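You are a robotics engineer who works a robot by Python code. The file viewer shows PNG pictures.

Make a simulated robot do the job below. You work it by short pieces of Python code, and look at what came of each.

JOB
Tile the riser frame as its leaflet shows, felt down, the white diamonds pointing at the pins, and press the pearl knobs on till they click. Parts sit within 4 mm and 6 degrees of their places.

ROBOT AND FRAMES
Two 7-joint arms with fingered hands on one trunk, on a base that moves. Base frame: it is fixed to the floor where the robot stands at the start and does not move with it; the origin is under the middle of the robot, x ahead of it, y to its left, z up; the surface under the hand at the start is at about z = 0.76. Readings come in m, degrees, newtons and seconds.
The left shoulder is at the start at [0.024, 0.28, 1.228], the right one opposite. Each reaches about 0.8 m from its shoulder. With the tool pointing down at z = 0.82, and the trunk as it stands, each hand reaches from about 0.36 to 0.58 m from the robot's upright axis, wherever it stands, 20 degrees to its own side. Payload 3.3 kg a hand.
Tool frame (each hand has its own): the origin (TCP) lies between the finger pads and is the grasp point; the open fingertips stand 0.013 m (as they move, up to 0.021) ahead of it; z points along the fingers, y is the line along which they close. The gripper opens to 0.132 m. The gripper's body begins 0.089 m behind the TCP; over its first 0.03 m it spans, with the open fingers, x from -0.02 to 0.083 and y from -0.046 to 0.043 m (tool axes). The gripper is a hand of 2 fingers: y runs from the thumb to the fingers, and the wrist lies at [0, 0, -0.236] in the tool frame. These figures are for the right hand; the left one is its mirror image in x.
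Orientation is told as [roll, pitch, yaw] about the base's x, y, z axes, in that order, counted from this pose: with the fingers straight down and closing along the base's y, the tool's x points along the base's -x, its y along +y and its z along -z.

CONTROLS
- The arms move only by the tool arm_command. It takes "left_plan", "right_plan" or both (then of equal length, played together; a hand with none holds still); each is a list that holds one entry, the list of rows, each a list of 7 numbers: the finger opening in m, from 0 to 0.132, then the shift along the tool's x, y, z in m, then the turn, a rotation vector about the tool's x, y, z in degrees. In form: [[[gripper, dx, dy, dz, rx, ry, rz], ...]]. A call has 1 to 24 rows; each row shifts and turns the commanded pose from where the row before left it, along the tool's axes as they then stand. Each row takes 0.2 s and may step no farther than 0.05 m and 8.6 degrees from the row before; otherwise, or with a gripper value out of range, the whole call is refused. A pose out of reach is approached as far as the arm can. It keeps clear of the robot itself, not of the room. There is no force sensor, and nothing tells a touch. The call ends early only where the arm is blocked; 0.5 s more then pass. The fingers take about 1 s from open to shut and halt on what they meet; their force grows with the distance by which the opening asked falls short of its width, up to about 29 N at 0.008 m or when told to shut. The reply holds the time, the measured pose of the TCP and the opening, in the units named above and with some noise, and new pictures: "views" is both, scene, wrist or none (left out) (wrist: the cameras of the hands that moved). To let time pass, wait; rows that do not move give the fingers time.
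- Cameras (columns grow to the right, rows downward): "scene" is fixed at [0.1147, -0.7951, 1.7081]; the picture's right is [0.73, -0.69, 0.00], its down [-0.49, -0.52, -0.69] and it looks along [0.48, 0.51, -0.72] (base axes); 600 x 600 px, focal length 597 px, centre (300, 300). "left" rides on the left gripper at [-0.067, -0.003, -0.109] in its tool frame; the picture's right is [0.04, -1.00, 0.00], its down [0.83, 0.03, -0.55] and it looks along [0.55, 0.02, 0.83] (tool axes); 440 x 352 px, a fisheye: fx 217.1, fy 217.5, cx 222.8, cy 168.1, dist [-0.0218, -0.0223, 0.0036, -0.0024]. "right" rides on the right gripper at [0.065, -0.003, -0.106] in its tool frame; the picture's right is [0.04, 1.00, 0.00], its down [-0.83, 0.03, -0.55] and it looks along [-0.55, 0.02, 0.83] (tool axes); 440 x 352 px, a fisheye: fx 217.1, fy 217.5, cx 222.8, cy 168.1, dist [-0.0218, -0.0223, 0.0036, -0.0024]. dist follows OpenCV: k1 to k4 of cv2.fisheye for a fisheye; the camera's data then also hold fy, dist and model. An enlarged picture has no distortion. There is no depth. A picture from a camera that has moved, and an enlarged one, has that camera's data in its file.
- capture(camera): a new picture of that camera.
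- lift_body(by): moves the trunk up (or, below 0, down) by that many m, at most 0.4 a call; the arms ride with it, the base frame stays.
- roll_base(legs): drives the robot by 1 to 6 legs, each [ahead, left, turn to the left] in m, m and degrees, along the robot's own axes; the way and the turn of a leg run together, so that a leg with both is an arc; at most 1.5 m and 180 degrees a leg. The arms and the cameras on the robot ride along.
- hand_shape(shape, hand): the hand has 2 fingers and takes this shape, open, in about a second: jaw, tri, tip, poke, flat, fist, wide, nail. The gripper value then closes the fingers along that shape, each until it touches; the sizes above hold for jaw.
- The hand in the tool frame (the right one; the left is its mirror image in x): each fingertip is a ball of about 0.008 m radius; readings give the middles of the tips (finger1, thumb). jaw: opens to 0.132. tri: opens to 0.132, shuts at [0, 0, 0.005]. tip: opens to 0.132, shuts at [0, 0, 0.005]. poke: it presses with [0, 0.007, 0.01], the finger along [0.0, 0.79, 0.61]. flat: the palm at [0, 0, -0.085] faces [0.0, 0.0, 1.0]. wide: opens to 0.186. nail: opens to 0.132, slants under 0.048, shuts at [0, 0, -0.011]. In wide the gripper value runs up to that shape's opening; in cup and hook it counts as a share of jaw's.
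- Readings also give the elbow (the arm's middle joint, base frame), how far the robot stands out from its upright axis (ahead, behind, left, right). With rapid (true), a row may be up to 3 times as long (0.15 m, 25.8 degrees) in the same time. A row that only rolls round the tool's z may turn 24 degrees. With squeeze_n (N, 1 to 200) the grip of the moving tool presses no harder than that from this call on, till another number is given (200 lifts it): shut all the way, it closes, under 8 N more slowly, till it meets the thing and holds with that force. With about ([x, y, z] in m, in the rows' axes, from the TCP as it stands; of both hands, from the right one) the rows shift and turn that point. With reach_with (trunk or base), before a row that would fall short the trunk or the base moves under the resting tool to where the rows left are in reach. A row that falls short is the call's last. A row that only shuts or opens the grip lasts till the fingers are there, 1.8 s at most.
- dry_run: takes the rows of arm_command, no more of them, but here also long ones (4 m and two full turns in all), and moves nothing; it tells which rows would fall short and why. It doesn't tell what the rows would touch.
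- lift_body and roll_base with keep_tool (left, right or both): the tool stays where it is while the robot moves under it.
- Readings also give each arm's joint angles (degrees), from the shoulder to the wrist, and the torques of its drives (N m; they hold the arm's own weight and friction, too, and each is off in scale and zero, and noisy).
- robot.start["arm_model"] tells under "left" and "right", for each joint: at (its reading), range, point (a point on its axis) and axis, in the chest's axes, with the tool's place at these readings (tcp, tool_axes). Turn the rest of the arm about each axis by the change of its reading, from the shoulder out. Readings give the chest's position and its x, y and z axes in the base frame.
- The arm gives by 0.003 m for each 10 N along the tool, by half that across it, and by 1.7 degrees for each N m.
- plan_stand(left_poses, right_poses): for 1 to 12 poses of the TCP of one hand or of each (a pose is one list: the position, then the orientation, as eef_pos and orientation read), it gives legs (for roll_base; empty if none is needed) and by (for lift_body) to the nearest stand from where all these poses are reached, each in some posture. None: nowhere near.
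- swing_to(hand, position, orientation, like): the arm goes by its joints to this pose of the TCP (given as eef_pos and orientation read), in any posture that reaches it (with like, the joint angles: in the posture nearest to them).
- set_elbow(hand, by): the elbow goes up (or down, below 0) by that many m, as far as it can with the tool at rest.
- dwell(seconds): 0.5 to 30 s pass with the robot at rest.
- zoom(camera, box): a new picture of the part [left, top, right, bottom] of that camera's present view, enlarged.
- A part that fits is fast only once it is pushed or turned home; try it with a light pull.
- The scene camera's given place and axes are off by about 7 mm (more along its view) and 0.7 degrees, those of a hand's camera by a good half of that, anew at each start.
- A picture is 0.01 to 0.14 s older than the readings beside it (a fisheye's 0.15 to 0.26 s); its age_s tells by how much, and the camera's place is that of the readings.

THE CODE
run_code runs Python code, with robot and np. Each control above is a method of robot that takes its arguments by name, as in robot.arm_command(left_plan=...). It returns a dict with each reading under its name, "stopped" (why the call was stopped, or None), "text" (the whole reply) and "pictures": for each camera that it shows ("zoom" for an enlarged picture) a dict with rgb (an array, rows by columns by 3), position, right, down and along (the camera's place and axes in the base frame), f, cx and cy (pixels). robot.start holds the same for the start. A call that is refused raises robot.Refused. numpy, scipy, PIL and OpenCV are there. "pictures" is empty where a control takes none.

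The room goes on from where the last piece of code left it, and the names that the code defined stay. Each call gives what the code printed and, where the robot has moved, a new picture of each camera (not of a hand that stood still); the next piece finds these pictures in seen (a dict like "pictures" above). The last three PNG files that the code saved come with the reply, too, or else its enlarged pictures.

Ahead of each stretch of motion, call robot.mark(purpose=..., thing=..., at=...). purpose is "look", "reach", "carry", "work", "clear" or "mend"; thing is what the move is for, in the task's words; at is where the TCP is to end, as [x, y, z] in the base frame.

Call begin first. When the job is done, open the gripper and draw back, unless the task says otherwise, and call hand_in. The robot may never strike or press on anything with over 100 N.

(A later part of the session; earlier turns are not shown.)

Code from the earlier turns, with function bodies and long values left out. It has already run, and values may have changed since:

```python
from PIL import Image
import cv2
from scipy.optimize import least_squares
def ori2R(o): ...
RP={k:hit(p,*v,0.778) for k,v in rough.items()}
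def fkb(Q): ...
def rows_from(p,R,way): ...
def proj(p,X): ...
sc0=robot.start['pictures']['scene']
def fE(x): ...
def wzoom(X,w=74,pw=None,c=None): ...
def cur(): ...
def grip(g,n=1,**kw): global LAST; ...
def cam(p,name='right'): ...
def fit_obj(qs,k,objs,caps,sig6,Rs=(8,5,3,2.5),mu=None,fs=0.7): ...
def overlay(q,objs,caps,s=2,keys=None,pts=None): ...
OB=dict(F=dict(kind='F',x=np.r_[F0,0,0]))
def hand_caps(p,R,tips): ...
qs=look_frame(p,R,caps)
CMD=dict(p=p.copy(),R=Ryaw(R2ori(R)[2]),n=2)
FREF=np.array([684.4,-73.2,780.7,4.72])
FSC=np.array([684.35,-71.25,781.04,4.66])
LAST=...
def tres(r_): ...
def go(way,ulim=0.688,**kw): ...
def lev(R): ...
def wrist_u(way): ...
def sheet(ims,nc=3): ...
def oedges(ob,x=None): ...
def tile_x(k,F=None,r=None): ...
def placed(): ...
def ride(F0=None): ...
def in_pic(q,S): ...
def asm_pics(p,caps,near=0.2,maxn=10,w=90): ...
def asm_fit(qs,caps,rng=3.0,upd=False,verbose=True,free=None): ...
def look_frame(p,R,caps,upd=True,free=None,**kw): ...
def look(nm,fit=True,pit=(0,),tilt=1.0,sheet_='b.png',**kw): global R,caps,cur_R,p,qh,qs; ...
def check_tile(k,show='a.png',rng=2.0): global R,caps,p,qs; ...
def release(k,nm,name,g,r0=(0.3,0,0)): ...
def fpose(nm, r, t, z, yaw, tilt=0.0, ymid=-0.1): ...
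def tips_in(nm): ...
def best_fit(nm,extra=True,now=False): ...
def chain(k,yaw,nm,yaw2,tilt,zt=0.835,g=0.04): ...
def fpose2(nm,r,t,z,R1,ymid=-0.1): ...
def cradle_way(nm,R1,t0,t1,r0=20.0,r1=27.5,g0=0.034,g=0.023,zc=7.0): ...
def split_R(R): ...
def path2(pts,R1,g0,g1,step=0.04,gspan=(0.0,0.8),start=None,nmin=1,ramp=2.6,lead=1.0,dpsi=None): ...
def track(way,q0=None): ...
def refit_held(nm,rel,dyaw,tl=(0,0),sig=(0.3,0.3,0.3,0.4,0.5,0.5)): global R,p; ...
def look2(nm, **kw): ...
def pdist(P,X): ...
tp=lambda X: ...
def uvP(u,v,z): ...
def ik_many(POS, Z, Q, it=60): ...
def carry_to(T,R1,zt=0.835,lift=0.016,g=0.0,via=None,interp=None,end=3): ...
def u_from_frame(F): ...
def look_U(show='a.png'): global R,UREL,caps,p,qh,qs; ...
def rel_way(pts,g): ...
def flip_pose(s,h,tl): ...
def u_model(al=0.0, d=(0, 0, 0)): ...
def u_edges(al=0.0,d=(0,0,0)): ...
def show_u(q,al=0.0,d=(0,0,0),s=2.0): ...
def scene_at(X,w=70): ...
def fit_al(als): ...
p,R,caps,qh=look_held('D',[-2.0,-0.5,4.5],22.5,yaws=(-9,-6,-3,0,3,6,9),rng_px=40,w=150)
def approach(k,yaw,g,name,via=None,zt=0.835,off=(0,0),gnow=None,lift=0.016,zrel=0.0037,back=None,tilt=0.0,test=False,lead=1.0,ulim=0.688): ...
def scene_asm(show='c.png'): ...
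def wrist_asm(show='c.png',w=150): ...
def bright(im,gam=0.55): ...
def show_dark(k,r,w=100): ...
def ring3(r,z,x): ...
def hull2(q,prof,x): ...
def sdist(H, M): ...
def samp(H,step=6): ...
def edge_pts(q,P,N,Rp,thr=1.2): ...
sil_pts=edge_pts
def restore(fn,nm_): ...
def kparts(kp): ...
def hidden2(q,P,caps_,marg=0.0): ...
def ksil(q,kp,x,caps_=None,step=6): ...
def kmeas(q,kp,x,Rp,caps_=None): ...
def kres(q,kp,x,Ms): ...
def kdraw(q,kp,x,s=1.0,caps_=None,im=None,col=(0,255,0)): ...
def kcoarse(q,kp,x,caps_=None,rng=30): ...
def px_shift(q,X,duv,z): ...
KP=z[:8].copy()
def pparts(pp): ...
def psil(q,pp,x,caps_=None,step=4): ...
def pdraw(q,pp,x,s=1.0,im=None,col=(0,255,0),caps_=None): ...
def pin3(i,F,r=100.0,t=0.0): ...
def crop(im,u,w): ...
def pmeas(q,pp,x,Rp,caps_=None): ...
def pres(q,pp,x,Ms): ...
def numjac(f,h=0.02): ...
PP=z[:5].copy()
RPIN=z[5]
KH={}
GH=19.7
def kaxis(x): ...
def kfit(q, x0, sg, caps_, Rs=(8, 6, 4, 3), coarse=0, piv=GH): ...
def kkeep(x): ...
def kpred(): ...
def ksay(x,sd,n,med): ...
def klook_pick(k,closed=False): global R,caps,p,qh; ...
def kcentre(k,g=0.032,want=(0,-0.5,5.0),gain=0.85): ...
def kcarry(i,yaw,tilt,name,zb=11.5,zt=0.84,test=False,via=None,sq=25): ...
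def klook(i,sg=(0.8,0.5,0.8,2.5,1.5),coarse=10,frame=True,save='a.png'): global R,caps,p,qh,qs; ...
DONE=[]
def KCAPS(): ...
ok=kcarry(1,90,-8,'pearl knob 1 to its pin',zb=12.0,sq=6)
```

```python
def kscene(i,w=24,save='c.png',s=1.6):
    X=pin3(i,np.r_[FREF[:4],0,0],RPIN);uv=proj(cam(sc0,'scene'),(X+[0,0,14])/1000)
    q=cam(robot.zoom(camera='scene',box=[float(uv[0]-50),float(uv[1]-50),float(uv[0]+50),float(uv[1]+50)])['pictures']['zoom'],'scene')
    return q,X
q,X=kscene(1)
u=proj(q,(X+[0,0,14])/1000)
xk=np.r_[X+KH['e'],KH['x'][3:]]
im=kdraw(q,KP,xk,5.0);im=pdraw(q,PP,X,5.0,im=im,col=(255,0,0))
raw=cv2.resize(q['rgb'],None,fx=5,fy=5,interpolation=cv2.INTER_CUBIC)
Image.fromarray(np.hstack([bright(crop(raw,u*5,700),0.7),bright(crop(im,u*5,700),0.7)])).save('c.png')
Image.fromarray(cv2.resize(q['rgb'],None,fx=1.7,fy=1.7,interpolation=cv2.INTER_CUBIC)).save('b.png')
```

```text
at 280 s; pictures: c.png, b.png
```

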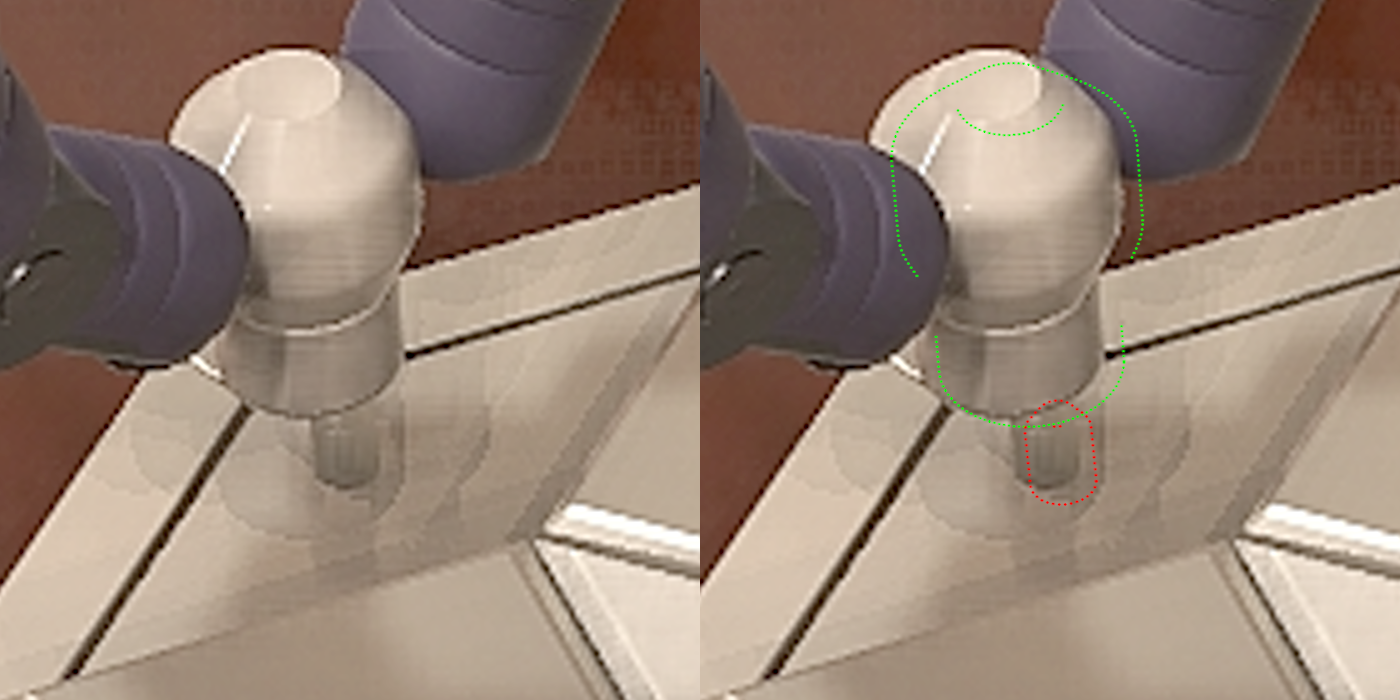

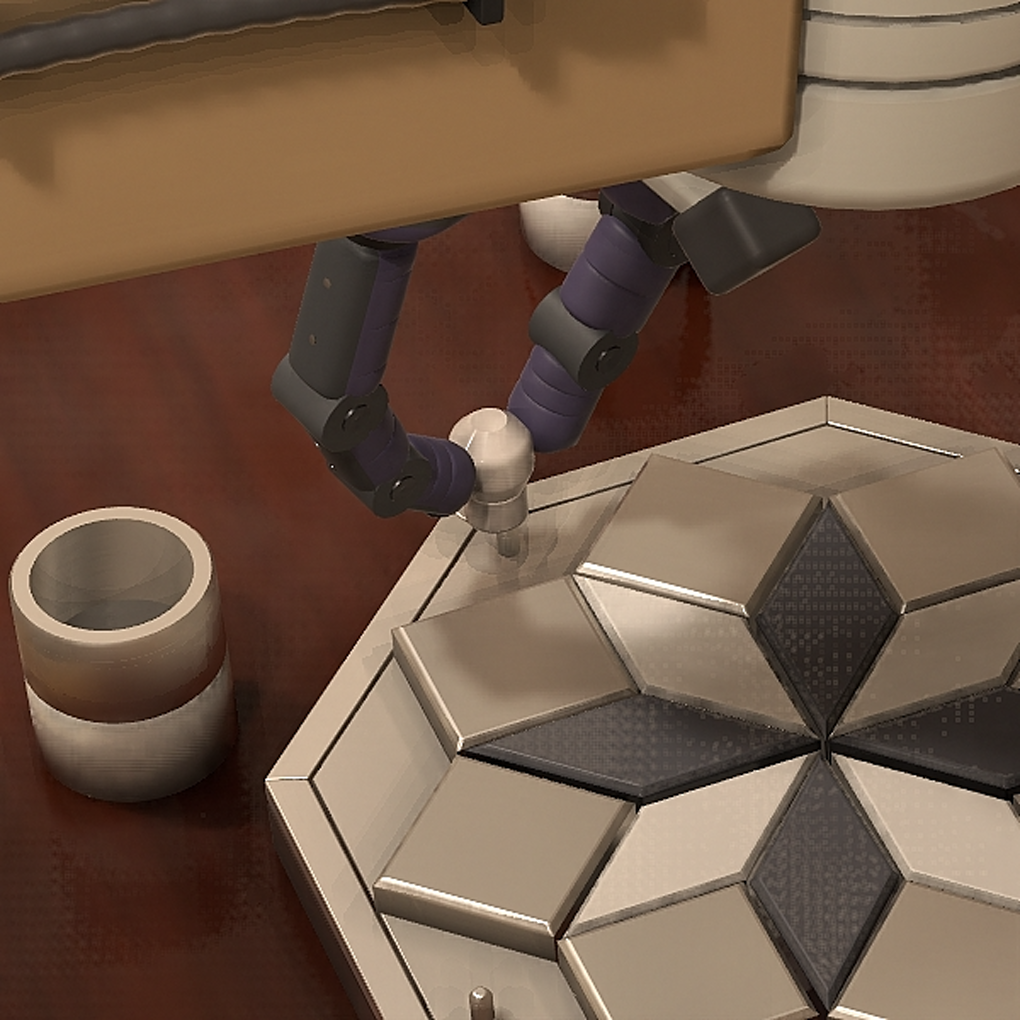

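```python
def scene_tied(i):
    # scene close-up, shifted so that the frame lies in it where the hand camera has it
    Fw=OB['F']['x'].copy();X=pin3(i,Fw,RPIN);uv=proj(cam(sc0,'scene'),(0.55*X+0.45*Fw[:3])/1000)
    q=cam(robot.zoom(camera='scene',box=[float(uv[0]-50),float(uv[1]-50),float(uv[0]+50),float(uv[1]+50)])['pictures']['zoom'],'scene')
    F0=np.r_[FSC[:4],0,0];O={k:dict(OB[k],x=tile_x(k,F0)) for k in placed()};O['F']=dict(kind='F',x=F0.copy())
    cs=[(a-(Fw[:3]-F0[:3])/1000,b-(Fw[:3]-F0[:3])/1000,r) for a,b,r in caps+KCAPS()]
    fit_obj([q],'F',O,cs,[2,2,.01,1,.01,.01],Rs=(5,3,2.5));o=O['F'];d=(X-pin3(i,o['x'],RPIN))/1000
    print('scene frame',o['x'][:4].round(2),o['n'],round(o['med'],2),'usual',np.round(FSC[:4],2))
    q=dict(q,position=q['position']+d);return q,X
def kfit2(qq,x0,sg,Rs=(5,3.5,2.5),piv=GH,ws=(0.6,1.0)):
    tox=lambda z:np.r_[z[:3]-kaxis(z)*piv,z[3:5]]
    z=np.r_[x0[:3]+kaxis(x0)*piv,x0[3:],0,0];mu=z.copy();sg=np.r_[sg,0.15,0.15]
    sh=lambda z,j:np.r_[(qq[1]['right']*z[5]+qq[1]['down']*z[6])*j,0,0]
    for Rp in Rs:
        Ms=[]
        for j,q in enumerate(qq):
            S=ksil(q,KP,tox(z)+sh(z,j),caps,step=6 if j==0 else 3);Ms.append([sil_pts(q,P,N,Rp*(1 if j==0 else 0.7)) if len(P) else np.zeros((0,2)) for P,N in S])
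        f=lambda z:np.concatenate([kres(q,KP,tox(z)+sh(z,j),Ms[j])*ws[j] for j,q in enumerate(qq)]+[(z-mu)/sg])
        s=least_squares(f,z,loss='cauchy',jac=numjac(f),max_nfev=5);z=s.x
    sd=np.sqrt(np.diag(np.linalg.inv(s.jac.T@s.jac)));rs=[kres(q,KP,tox(z)+sh(z,j),Ms[j]) for j,q in enumerate(qq)]
    return tox(z),sd,[len(r) for r in rs],float(np.median(abs(np.concatenate(rs)))),z[5:]
def kboth(i,save='c.png'):
    q,X=scene_tied(i);x,sd,n,med,shf=kfit2([qh,q],KH['x'],[1,1,1,2,2]);kkeep(x);ksay(x,sd,n,med);KH['e']=x[:3]-X;e=lev(R).T@KH['e']
    print('both: bottom minus pin (tool x,y) %.2f %.2f   over frame top %.2f'%(e[0],e[1],x[2]-X[2]-PP[1]),shf.round(2))
    u=proj(q,(X+[0,0,14])/1000);im=kdraw(q,KP,x,4.5,caps);im=pdraw(q,PP,X,4.5,im=im,col=(255,0,0));raw=cv2.resize(q['rgb'],None,fx=4.5,fy=4.5,interpolation=cv2.INTER_CUBIC)
    Image.fromarray(np.hstack([bright(crop(raw,u*4.5,640),0.7),bright(crop(im,u*4.5,640),0.7)])).save(save)
kboth(1)
```

```text
scene frame [684.45 -71.2  781.04   4.73] 72 0.09 usual [684.35 -71.25 781.04   4.66]
knob [676.91  26.01 792.88   0.51   0.67] sd [0.06 0.27 0.32 0.34 0.24 0.13 0.13] [58, 25] 0.31 grip point in hand [ 0.42 -0.97  4.33] lean to tool x,y [ 0.51 -0.67]
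both: bottom minus pin (tool x,y) -1.19 1.15   over frame top 11.41 [-0.03  0.07]
at 280 s; pictures: c.png
```

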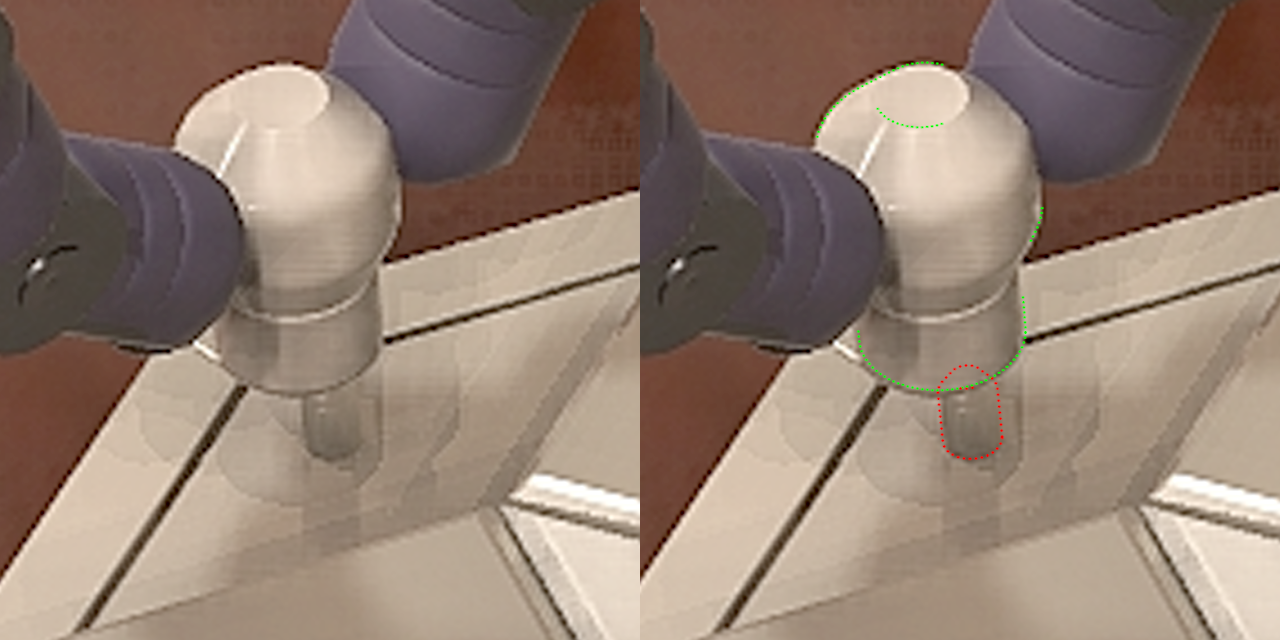

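```python
def kmove(i,zb,gain=1.0,corr=(0,0),n=3,split=True,**kw):
    e=KH['e'].copy();e[:2]-=(lev(R)@[corr[0],corr[1],0])[:2];d=np.r_[-e[:2]*gain,0]/1000;dz=(zb+PP[1]-e[2])/1000
    return go(([(0,p+d+[0,0,dz*0.4],R)] if split else [])+[(0,p+d+[0,0,dz],R)]*n,**kw)
ok=kmove(1,8.2,gain=0.9,corr=(0,0.15))
if ok: klook(1);kboth(1)
```

```text
t 281.0 stop None meas-cmd mm [-0.4  0.9  1. ] deg [ 0.19 -0.01  0.03] w 0.0129 tips [[0.0, 0.0145, 0.0045], [0.0001, -0.0145, 0.005]] q [52.6, 77.7, -56.7, 95.5, -77.7, -5.9, -18.5]
   torque left over [-0.1  0.   0.2  0.1  0.  -0.1] shelf gap mm [62. 32. 44. 38.]
frame [684.96 -73.32 781.56   4.76   0.01   0.18] sd [0.1  0.09 0.09 0.08 0.08 0.07] 672 0.35 10
   S1[ 0.73 -0.32 -0.09] S3[ 0.56 -0.88 -0.03] S6[0.75 0.37 0.31] S4[ 0.92  0.18 -0.12] S7[0.74 0.2  0.06] S5[ 0.33 -0.15 -0.21] W4[-0.14 -0.03  0.03] W3[0.86 0.57 1.47] W1[-0.2  -0.29 -0.81] D1[ 0.18  0.04 -0.11] D2[ 0.07 -1.    0.37]
knob [677.09  25.17 790.8   -0.75   0.56] sd [0.05 0.37 0.46 0.41 0.23] 48 0.3 grip point in hand [ 0.74 -1.    3.94] lean to tool x,y [-0.75 -0.56]
bottom minus pin (tool x,y) 0.36 -0.38   over frame top 8.65
scene frame [684.44 -71.21 781.04   4.73] 69 0.08 usual [684.35 -71.25 781.04   4.66]
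knob [677.08  25.31 790.56  -0.85   0.61] sd [0.05 0.34 0.43 0.35 0.24 0.21 0.19] [53, 29] 0.34 grip point in hand [ 0.58 -1.    4.19] lean to tool x,y [-0.85 -0.61]
both: bottom minus pin (tool x,y) 0.22 -0.36   over frame top 8.40 [-0.35  0.12]
at 281 s; pictures: scene, right, a.png, c.png
```

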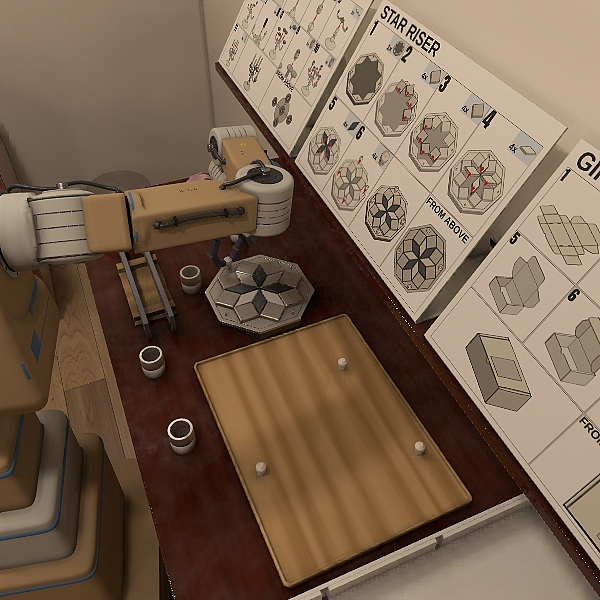

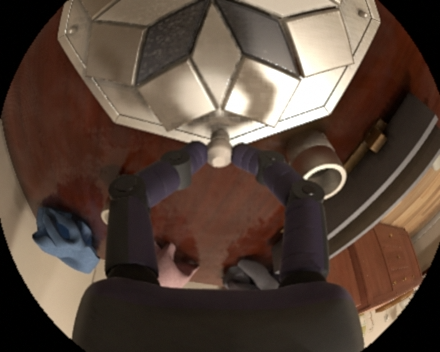

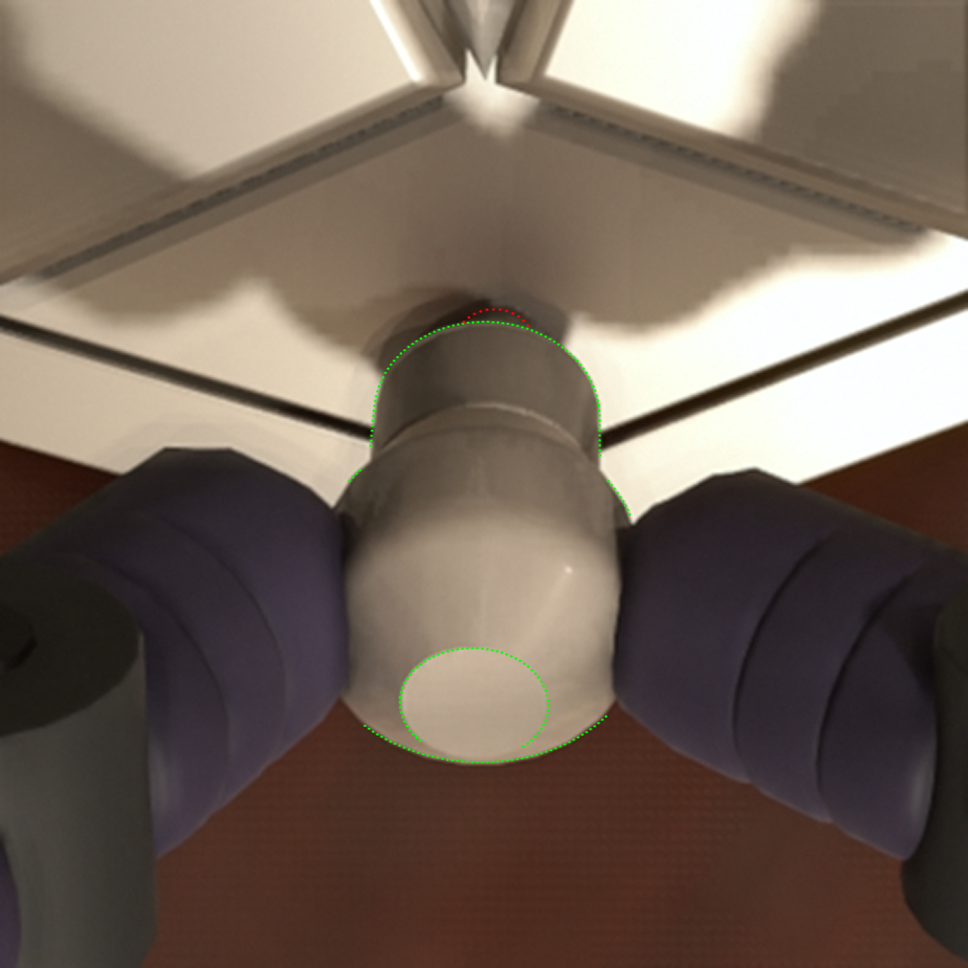

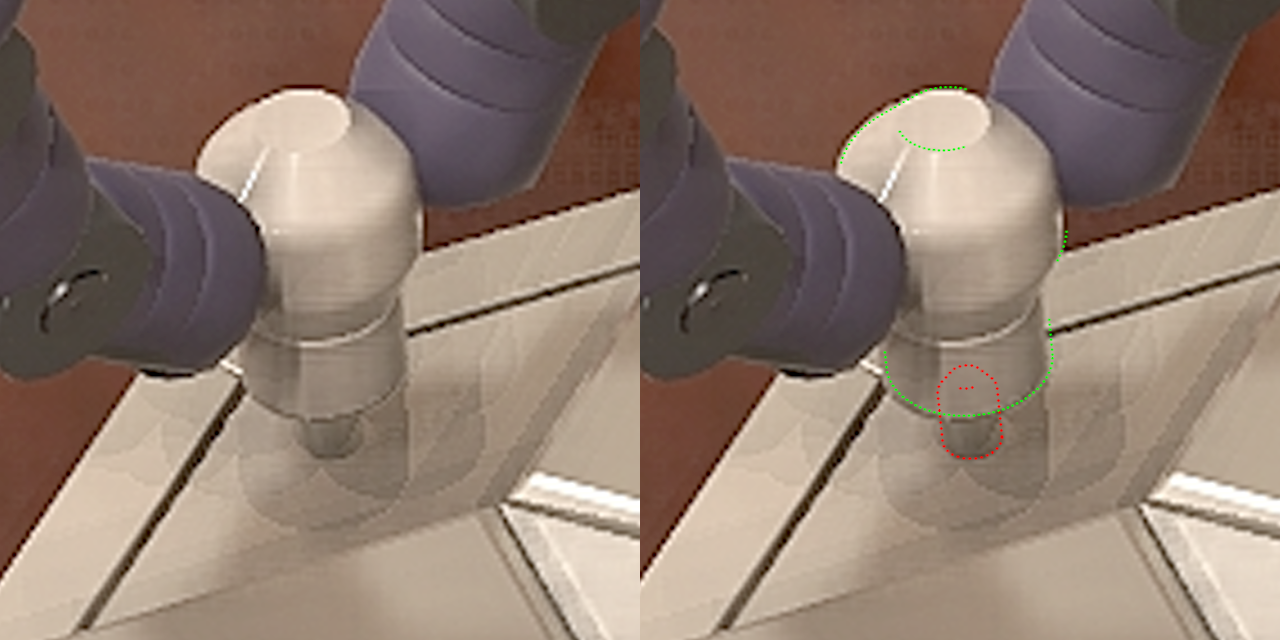

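```python
robot.mark(purpose='work',thing='press pearl knob 1 onto its pin',at=[0.677,0.025,0.806])
e=KH['e'].copy();d=lev(R)@np.array([0,0.35,0])/1000;h0=e[2]-PP[1]
ok=go([(0,p+d+[0,0,-(h0-hh)/1000],R) for hh in (7.0,5.0,3.0,1.0,1.0,1.0)])
if ok: klook(1,sg=(1,0.6,1.5,4,2));kboth(1)
```

```text
t 282.3 stop None meas-cmd mm [1.1 0.3 0.9] deg [ 0.22  0.04 -0.1 ] w 0.0132 tips [[0.0, 0.0145, 0.0045], [-0.0003, -0.015, 0.0045]] q [51.6, 77.5, -57.1, 94.9, -76.3, -6.1, -19.0]
   torque left over [ 0.  -0.5 -0.  -0.4  0.1 -0.1] shelf gap mm [64. 30. 43. 39.]
frame [686.06 -73.29 780.71   4.66   0.08   0.21] sd [0.1  0.09 0.09 0.08 0.08 0.07] 665 0.36 10
   S1[ 0.71 -0.33 -0.18] S3[ 0.53 -0.88  0.09] S6[0.68 0.38 0.29] S4[ 0.83  0.16 -0.05] S7[0.72 0.23 0.14] S5[ 0.34 -0.14 -0.19] W4[-0.23 -0.01 -0.  ] W3[0.8  0.63 1.49] W1[-0.1  -0.37 -0.88] D1[ 0.32 -0.09 -0.21] D2[ 0.09 -1.01  0.35]
knob [678.15  24.23 784.1   -1.48  -0.54] sd [0.05 0.34 0.43 0.33 0.24] 61 0.34 grip point in hand [ 1.02 -0.61  3.31] lean to tool x,y [-1.48  0.54]
bottom minus pin (tool x,y) 1.34 -0.15   over frame top 2.67
scene frame [684.45 -71.21 781.04   4.74] 65 0.1 usual [684.35 -71.25 781.04   4.66]
knob [678.16  24.44 783.79  -1.56  -0.54] sd [0.05 0.28 0.35 0.31 0.23 0.19 0.13] [54, 30] 0.32 grip point in hand [ 0.79 -0.61  3.62] lean to tool x,y [-1.56  0.55]
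both: bottom minus pin (tool x,y) 1.13 -0.15   over frame top 2.36 [-0.2   0.04]
at 282 s; pictures: scene, right, a.png, c.png
```

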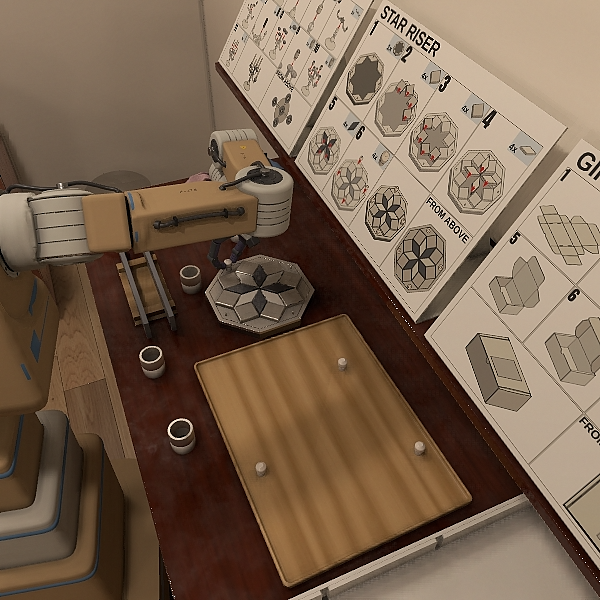

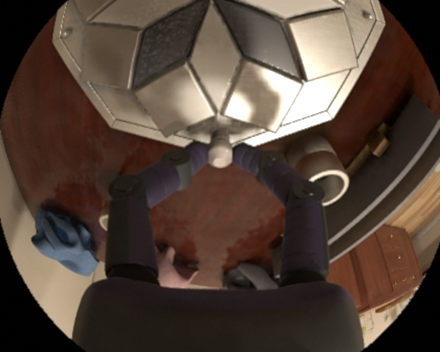

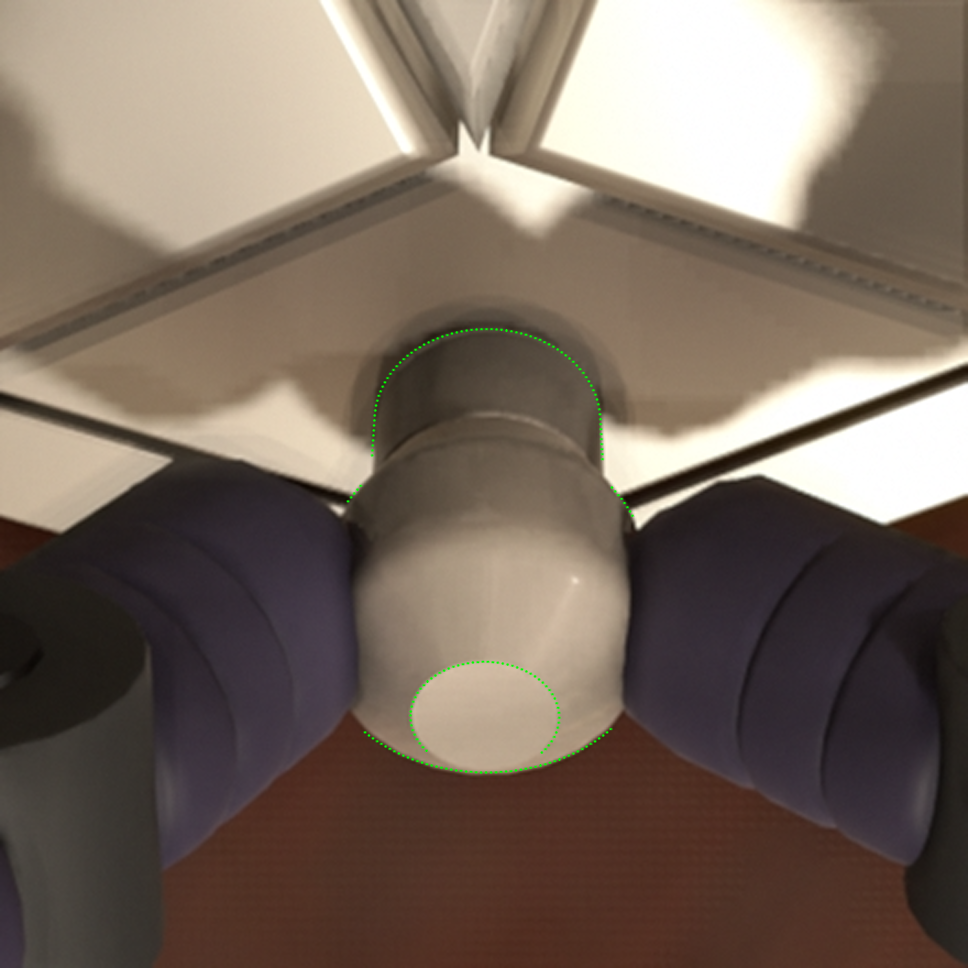

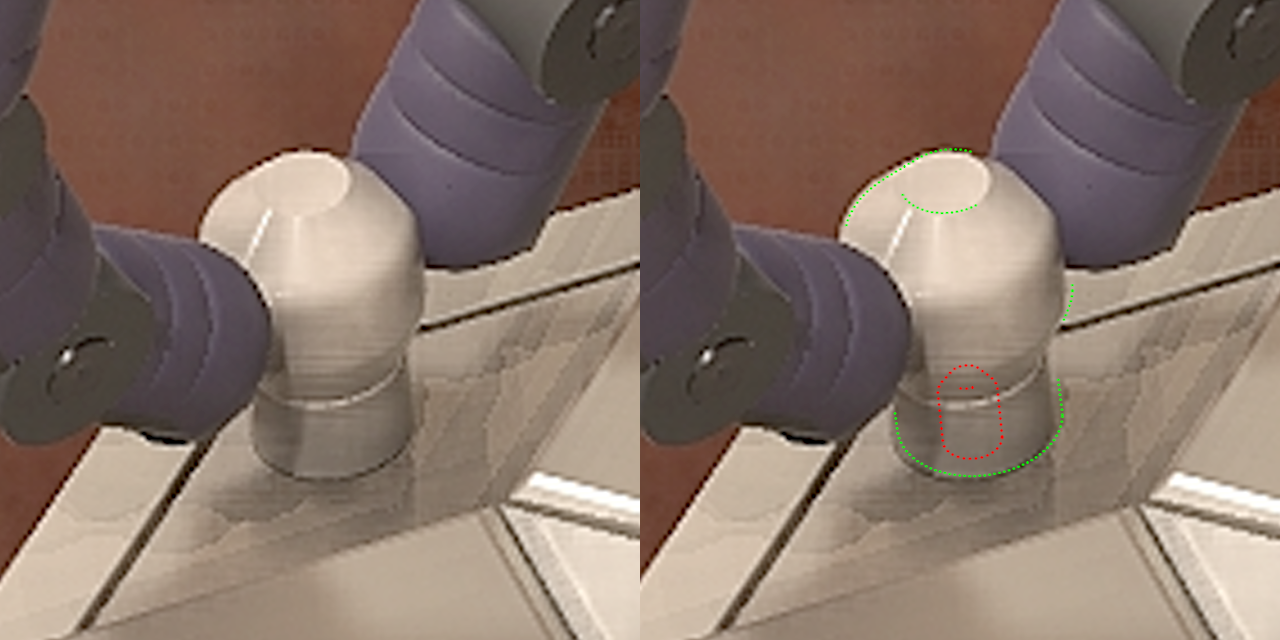

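```python
def force(r_=None):
    r_=r_ or LAST;P_,R_,a_,t_=fkb(np.array([r_['right_joint angles']]));J=np.array([np.cross(a_[0,j],P_[0]-t_[0,j]) for j in range(6)])
    w=1/np.array([0.5,0.5,0.3,0.25,0.08,0.08]);F_=np.linalg.lstsq(J*w[:,None],tres(r_)*w,rcond=None)[0];return F_.round(1)
print('force before',force())
def kpress(depth,sq=25,hold=2):
    Cm=R@np.diag([0.15,0.15,0.3])@R.T;d=Cm@[0,0,-1.0];d=d/-d[2]
    n=max(2,int(np.ceil(depth/1.6)));way=[(0,p,R)]+[(0,p+d*depth*(j+1)/n/1000,R) for j in range(n)];KH['pushed']=KH.get('pushed',0)+d*depth/1000
    return go(way+[way[-1]]*hold,squeeze_n=sq)
KH['pushed']=0
ok=kpress(5.5);print(ok,'force the hand exerts',force())
klook(1,sg=(1.2,0.8,2,3,2));kboth(1)
```

```text
force before [ 0.7 -0.4 -1.2]
t 283.8 stop None meas-cmd mm [-0.7 -0.4  4.6] deg [ 0.17  0.01 -0.03] w 0.0132 tips [[0.0, 0.0145, 0.0045], [0.0001, -0.0131, 0.0036]] q [51.3, 77.4, -57.2, 94.4, -75.8, -6.1, -19.5]
   torque left over [-2.4 -2.  -1.7 -0.5  0.  -0.2] shelf gap mm [64. 28. 41. 38.]
True force the hand exerts [ 1.8 -0.2 -9.2]
frame [684.53 -73.09 781.07   4.79  -0.     0.2 ] sd [0.1  0.09 0.09 0.08 0.08 0.07] 659 0.31 10
   S1[ 0.68 -0.34 -0.08] S3[ 0.55 -0.88  0.1 ] S6[0.68 0.41 0.33] S4[ 0.85  0.11 -0.05] S7[0.71 0.21 0.12] S5[ 0.34 -0.13 -0.19] W4[-0.22  0.03 -0.05] W3[0.77 0.61 1.5 ] W1[-0.09 -0.3  -0.91] D1[ 0.14 -0.1  -0.32] D2[ 0.08 -1.    0.34]
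knob [675.78  24.25 783.26  -0.45  -0.24] sd [0.05 0.35 0.42 0.32 0.26] 59 0.33 grip point in hand [1.11 0.12 2.51] lean to tool x,y [-0.45  0.24]
bottom minus pin (tool x,y) 1.50 0.46   over frame top 1.60
scene frame [684.41 -71.01 781.04   4.77] 65 0.09 usual [684.35 -71.25 781.04   4.66]
knob [675.71  24.49 782.95  -0.44  -0.15] sd [0.05 0.29 0.34 0.31 0.26 0.18 0.12] [50, 28] 0.33 grip point in hand [0.86 0.15 2.82] lean to tool x,y [-0.44  0.15]
both: bottom minus pin (tool x,y) 1.26 0.53   over frame top 1.29 [-0.14  0.02]
at 284 s; pictures: scene, a.png, c.png
```

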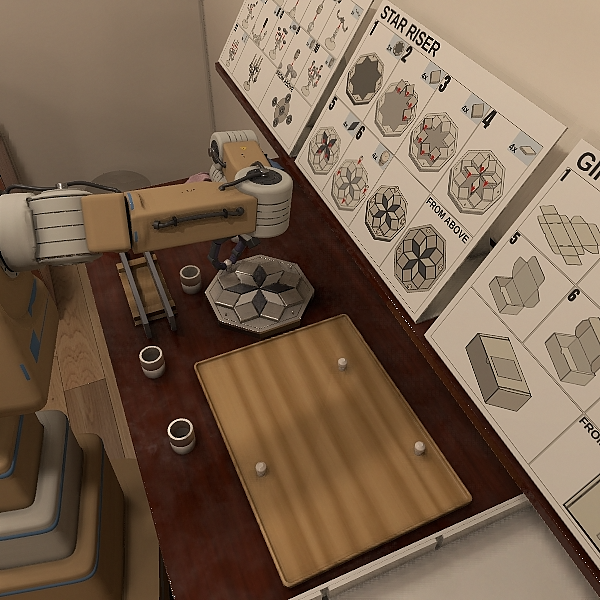

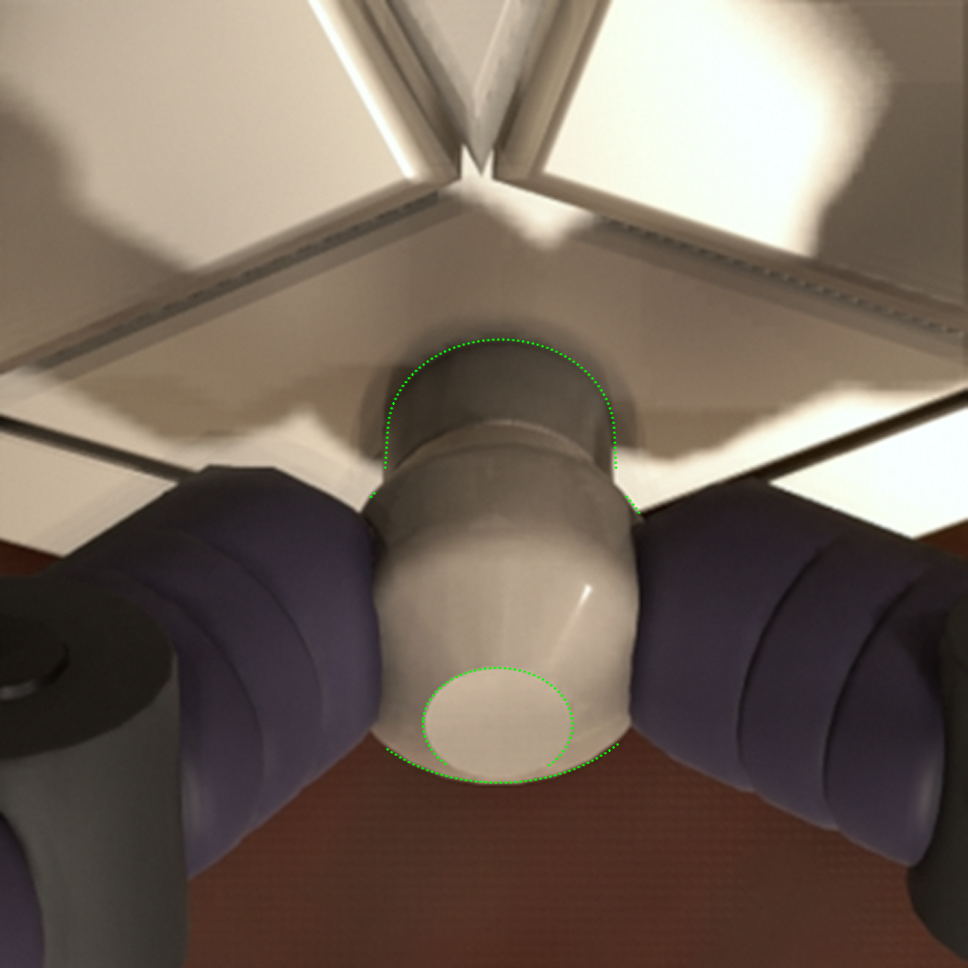

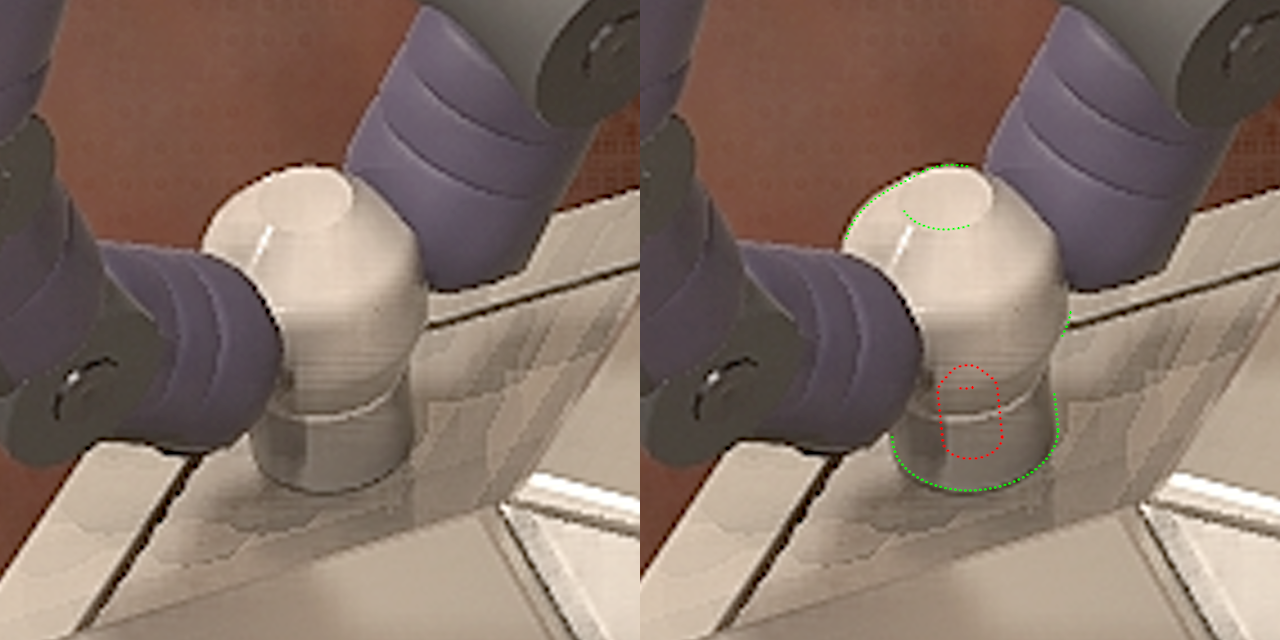

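```python
def kseat(i,wrist=True,save='c.png'):
    q,X=scene_tied(i);x=np.r_[X+[0,0,PP[1]],0,0]
    u=proj(q,(X+[0,0,14])/1000);im=kdraw(q,KP,x,4.5,None);ims=[bright(crop(im,u*4.5,640),0.7)]
    if wrist:
        qw=cam(wzoom((X+[0,0,10])/1000,56));ims.append(bright(cv2.resize(kdraw(qw,KP,x,1.5,None),(640,640)),0.7))
    Image.fromarray(np.hstack(ims)).save(save);return q,X,x
q,X,x=kseat(1)
# height alone, with the knob taken to stand on the pin's axis
def kheight(qq,X,caps_,free=0.15):
    out=[]
    for j,q in enumerate(qq):
        z=np.zeros(5);sg=np.array([free,free,3,1.0,1.0]);tox=lambda z:np.r_[X+[0,0,PP[1]]+z[:3],z[3:]]
        for Rp in ((14,9,5,3) if q['f']>1000 and q['rgb'].shape[0]==440 else (4,3,2)):
            S=ksil(q,KP,tox(z),caps_,step=4);Ms=[sil_pts(q,P,N,Rp) if len(P) else np.zeros((0,2)) for P,N in S]
            f=lambda z:np.r_[kres(q,KP,tox(z),Ms)*0.5,z/sg];z=least_squares(f,z,loss='cauchy',jac=numjac(f),max_nfev=6).x
        r=kres(q,KP,tox(z),Ms);print('   off the seat',z.round(2),len(r),round(float(np.median(abs(r))),2));out.append(z)
    return out
kheight([qh,q],X,caps);
```

```text
scene frame [684.41 -71.01 781.04   4.77] 65 0.1 usual [684.35 -71.25 781.04   4.66]
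   off the seat [-0.33 -1.55  1.69 -0.39 -0.52] 85 0.38
   off the seat [ 0.   -0.   -0.07 -0.05 -0.03] 21 0.38
at 284 s; pictures: c.png
```

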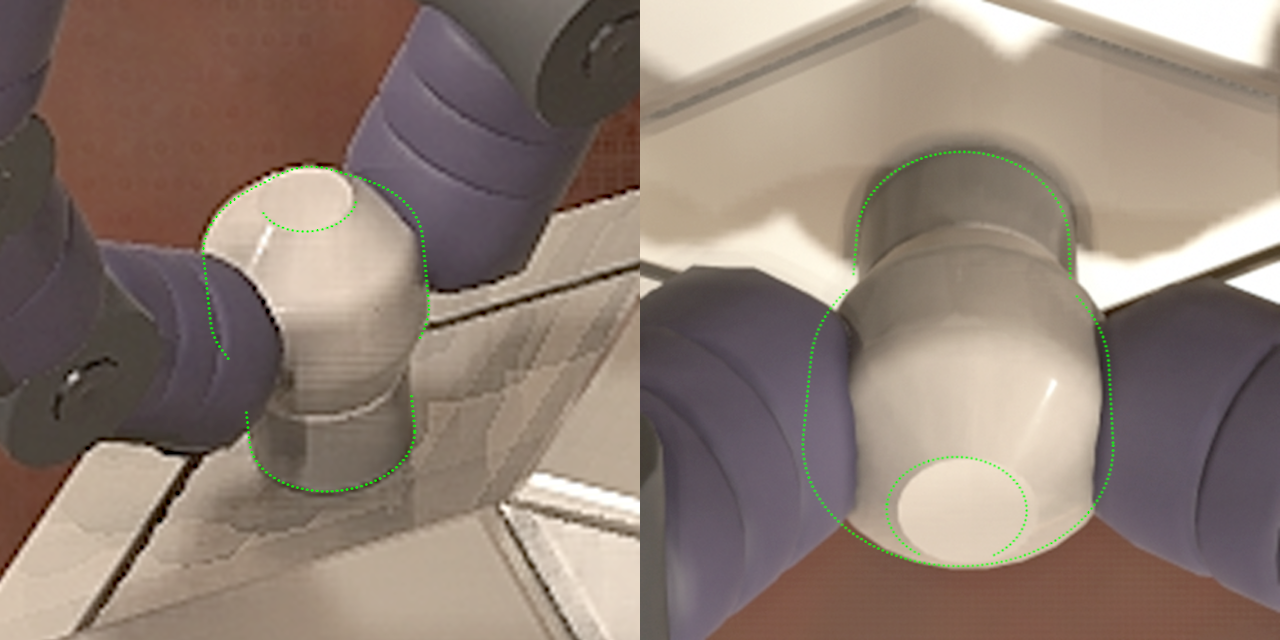

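```python
def kpull(up,extra=1.2,sq=5):
    Cm=R@np.diag([0.15,0.15,0.3])@R.T;d=Cm@[0,0,1.0];d=d/d[2]
    way=[(0,p+d*h_/1000,R) for h_ in (up*0.5,up,up+extra,up+extra,up+extra)]
    return go(way,squeeze_n=sq)
def hand_over_frame(): return p[2]*1000-OB['F']['x'][2]
h1=hand_over_frame()
robot.mark(purpose='work',thing='light pull on pearl knob 1',at=[0.677,0.025,0.807])
ok=kpull(4.4);print(ok,'force the hand exerts',force())
klook(1,sg=(1.2,0.8,2,3,2));print('hand rose',round(hand_over_frame()-h1,2));q,X,x=kseat(1);kheight([q],X,caps);
```

```text
t 285.1 stop None meas-cmd mm [ 0.4 -0.6 -1.8] deg [ 0.15 -0.01  0.01] w 0.0126 tips [[0.0, 0.0145, 0.0045], [0.0003, -0.0144, 0.0041]] q [51.5, 77.5, -57.0, 95.0, -76.2, -6.1, -19.0]
   torque left over [ 0.4 -0.4  0.4 -0.   0.3 -0.1] shelf gap mm [63. 29. 41. 37.]
True force the hand exerts [ 1.3 -0.2 -0.3]
frame [685.9  -73.57 780.06   4.8    0.02   0.14] sd [0.1  0.09 0.09 0.08 0.08 0.07] 649 0.34 10
   S1[ 0.68 -0.31 -0.16] S3[ 0.51 -0.85  0.12] S6[0.69 0.39 0.31] S4[ 0.81  0.18 -0.02] S7[0.71 0.15 0.15] S5[ 0.35 -0.17 -0.26] W4[-0.26  0.04 -0.08] W3[0.68 0.57 1.49] W1[-0.08 -0.37 -0.88] D1[ 0.2  -0.12 -0.31] D2[ 0.06 -1.    0.35]
knob [677.44  23.59 782.48   0.16  -0.42] sd [0.05 0.37 0.45 0.34 0.26] 59 0.53 grip point in hand [ 1.26 -0.49  3.47] lean to tool x,y [0.16 0.42]
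bottom minus pin (tool x,y) 1.68 0.16   over frame top 1.80
hand rose 1.2
scene frame [684.48 -70.86 781.04   4.78] 66 0.1 usual [684.35 -71.25 781.04   4.66]
   off the seat [ 0.01 -0.01 -0.2  -0.09  0.23] 25 0.22
at 285 s; pictures: scene, a.png, c.png
```

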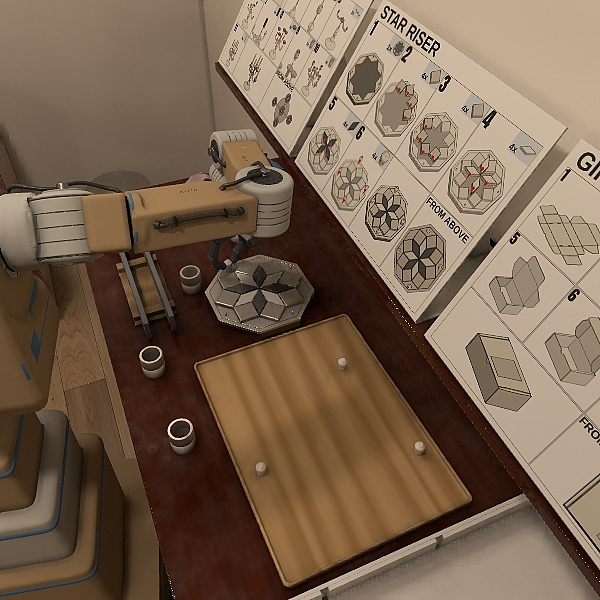

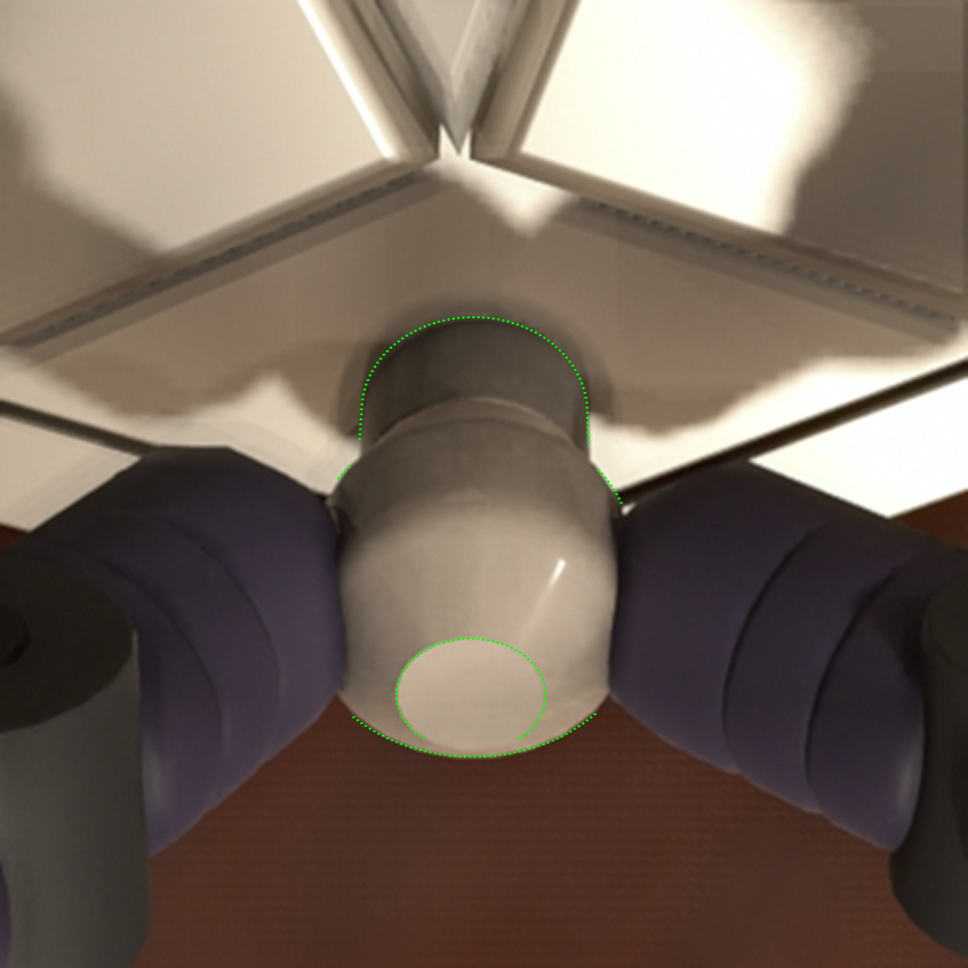

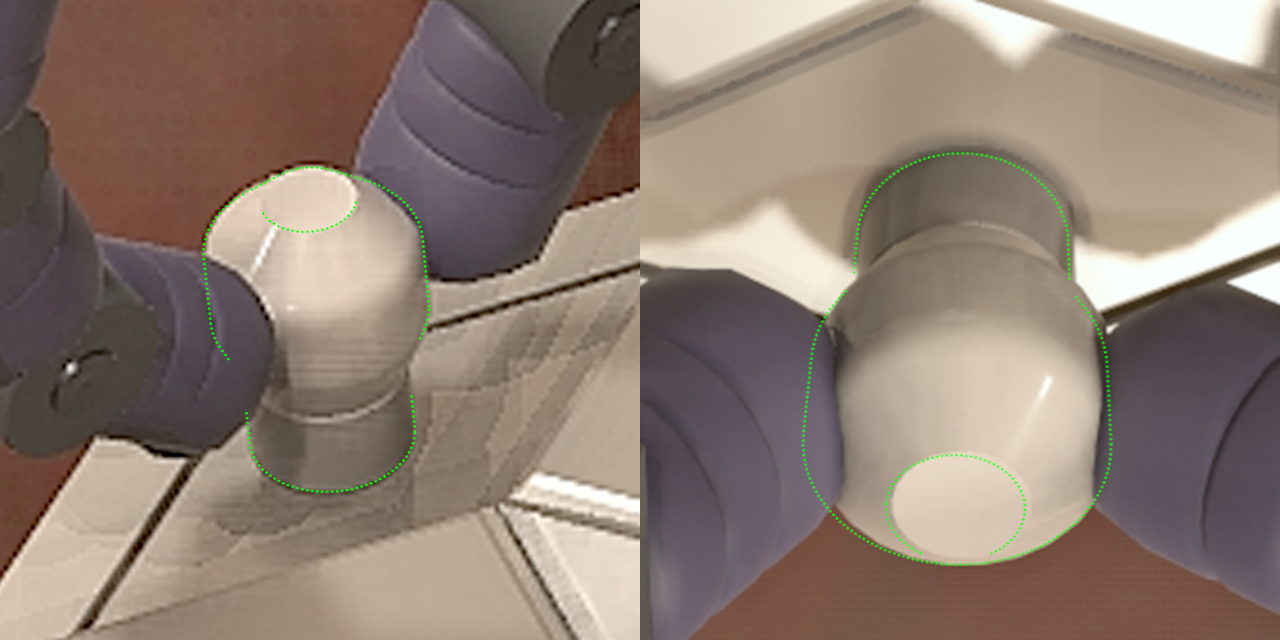

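```python
h1=hand_over_frame();z1=p[2]
ok=go([(0,p+[0,0,0.0016],R)]*3);print(ok,'force the hand exerts',force())
klook(1,sg=(1.2,0.8,2,3,2));print('hand rose over frame',round(hand_over_frame()-h1,2));q,X,x=kseat(1);kheight([q],X,caps);
```

```text
t 285.8 stop None meas-cmd mm [-0.1  0.6 -0.8] deg [ 0.18  0.06 -0.07] w 0.0129 tips [[0.0, 0.0145, 0.0045], [0.0003, -0.0144, 0.0041]] q [51.6, 77.6, -57.0, 95.2, -76.4, -6.1, -18.8]
   torque left over [ 0.8  0.4  1.4  0.1  0.5 -0.2] shelf gap mm [62. 29. 41. 37.]
True force the hand exerts [ 1.4 -0.3  2.6]
frame [685.39 -72.46 781.56   4.7    0.08   0.17] sd [0.1  0.09 0.09 0.08 0.08 0.07] 660 0.32 10
   S1[ 0.66 -0.3  -0.15] S3[ 0.52 -0.83  0.13] S6[0.7  0.37 0.35] S4[ 0.85  0.19 -0.01] S7[0.73 0.09 0.1 ] S5[ 0.36 -0.18 -0.31] W4[-0.28  0.07 -0.1 ] W3[0.64 0.55 1.5 ] W1[ 0.02 -0.48 -0.79] D1[ 0.17 -0.13 -0.34] D2[ 0.03 -0.98  0.36]
knob [677.12  24.72 784.1    0.3   -0.3 ] sd [0.05 0.35 0.44 0.33 0.25] 59 0.46 grip point in hand [ 1.26 -0.62  4.12] lean to tool x,y [0.3 0.3]
bottom minus pin (tool x,y) 1.67 0.14   over frame top 1.82
hand rose over frame 0.77
scene frame [684.48 -70.85 781.04   4.79] 64 0.1 usual [684.35 -71.25 781.04   4.66]
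   off the seat [-0.   -0.   -0.28 -0.09  0.08] 24 0.38
at 286 s; pictures: scene, a.png, c.png
```

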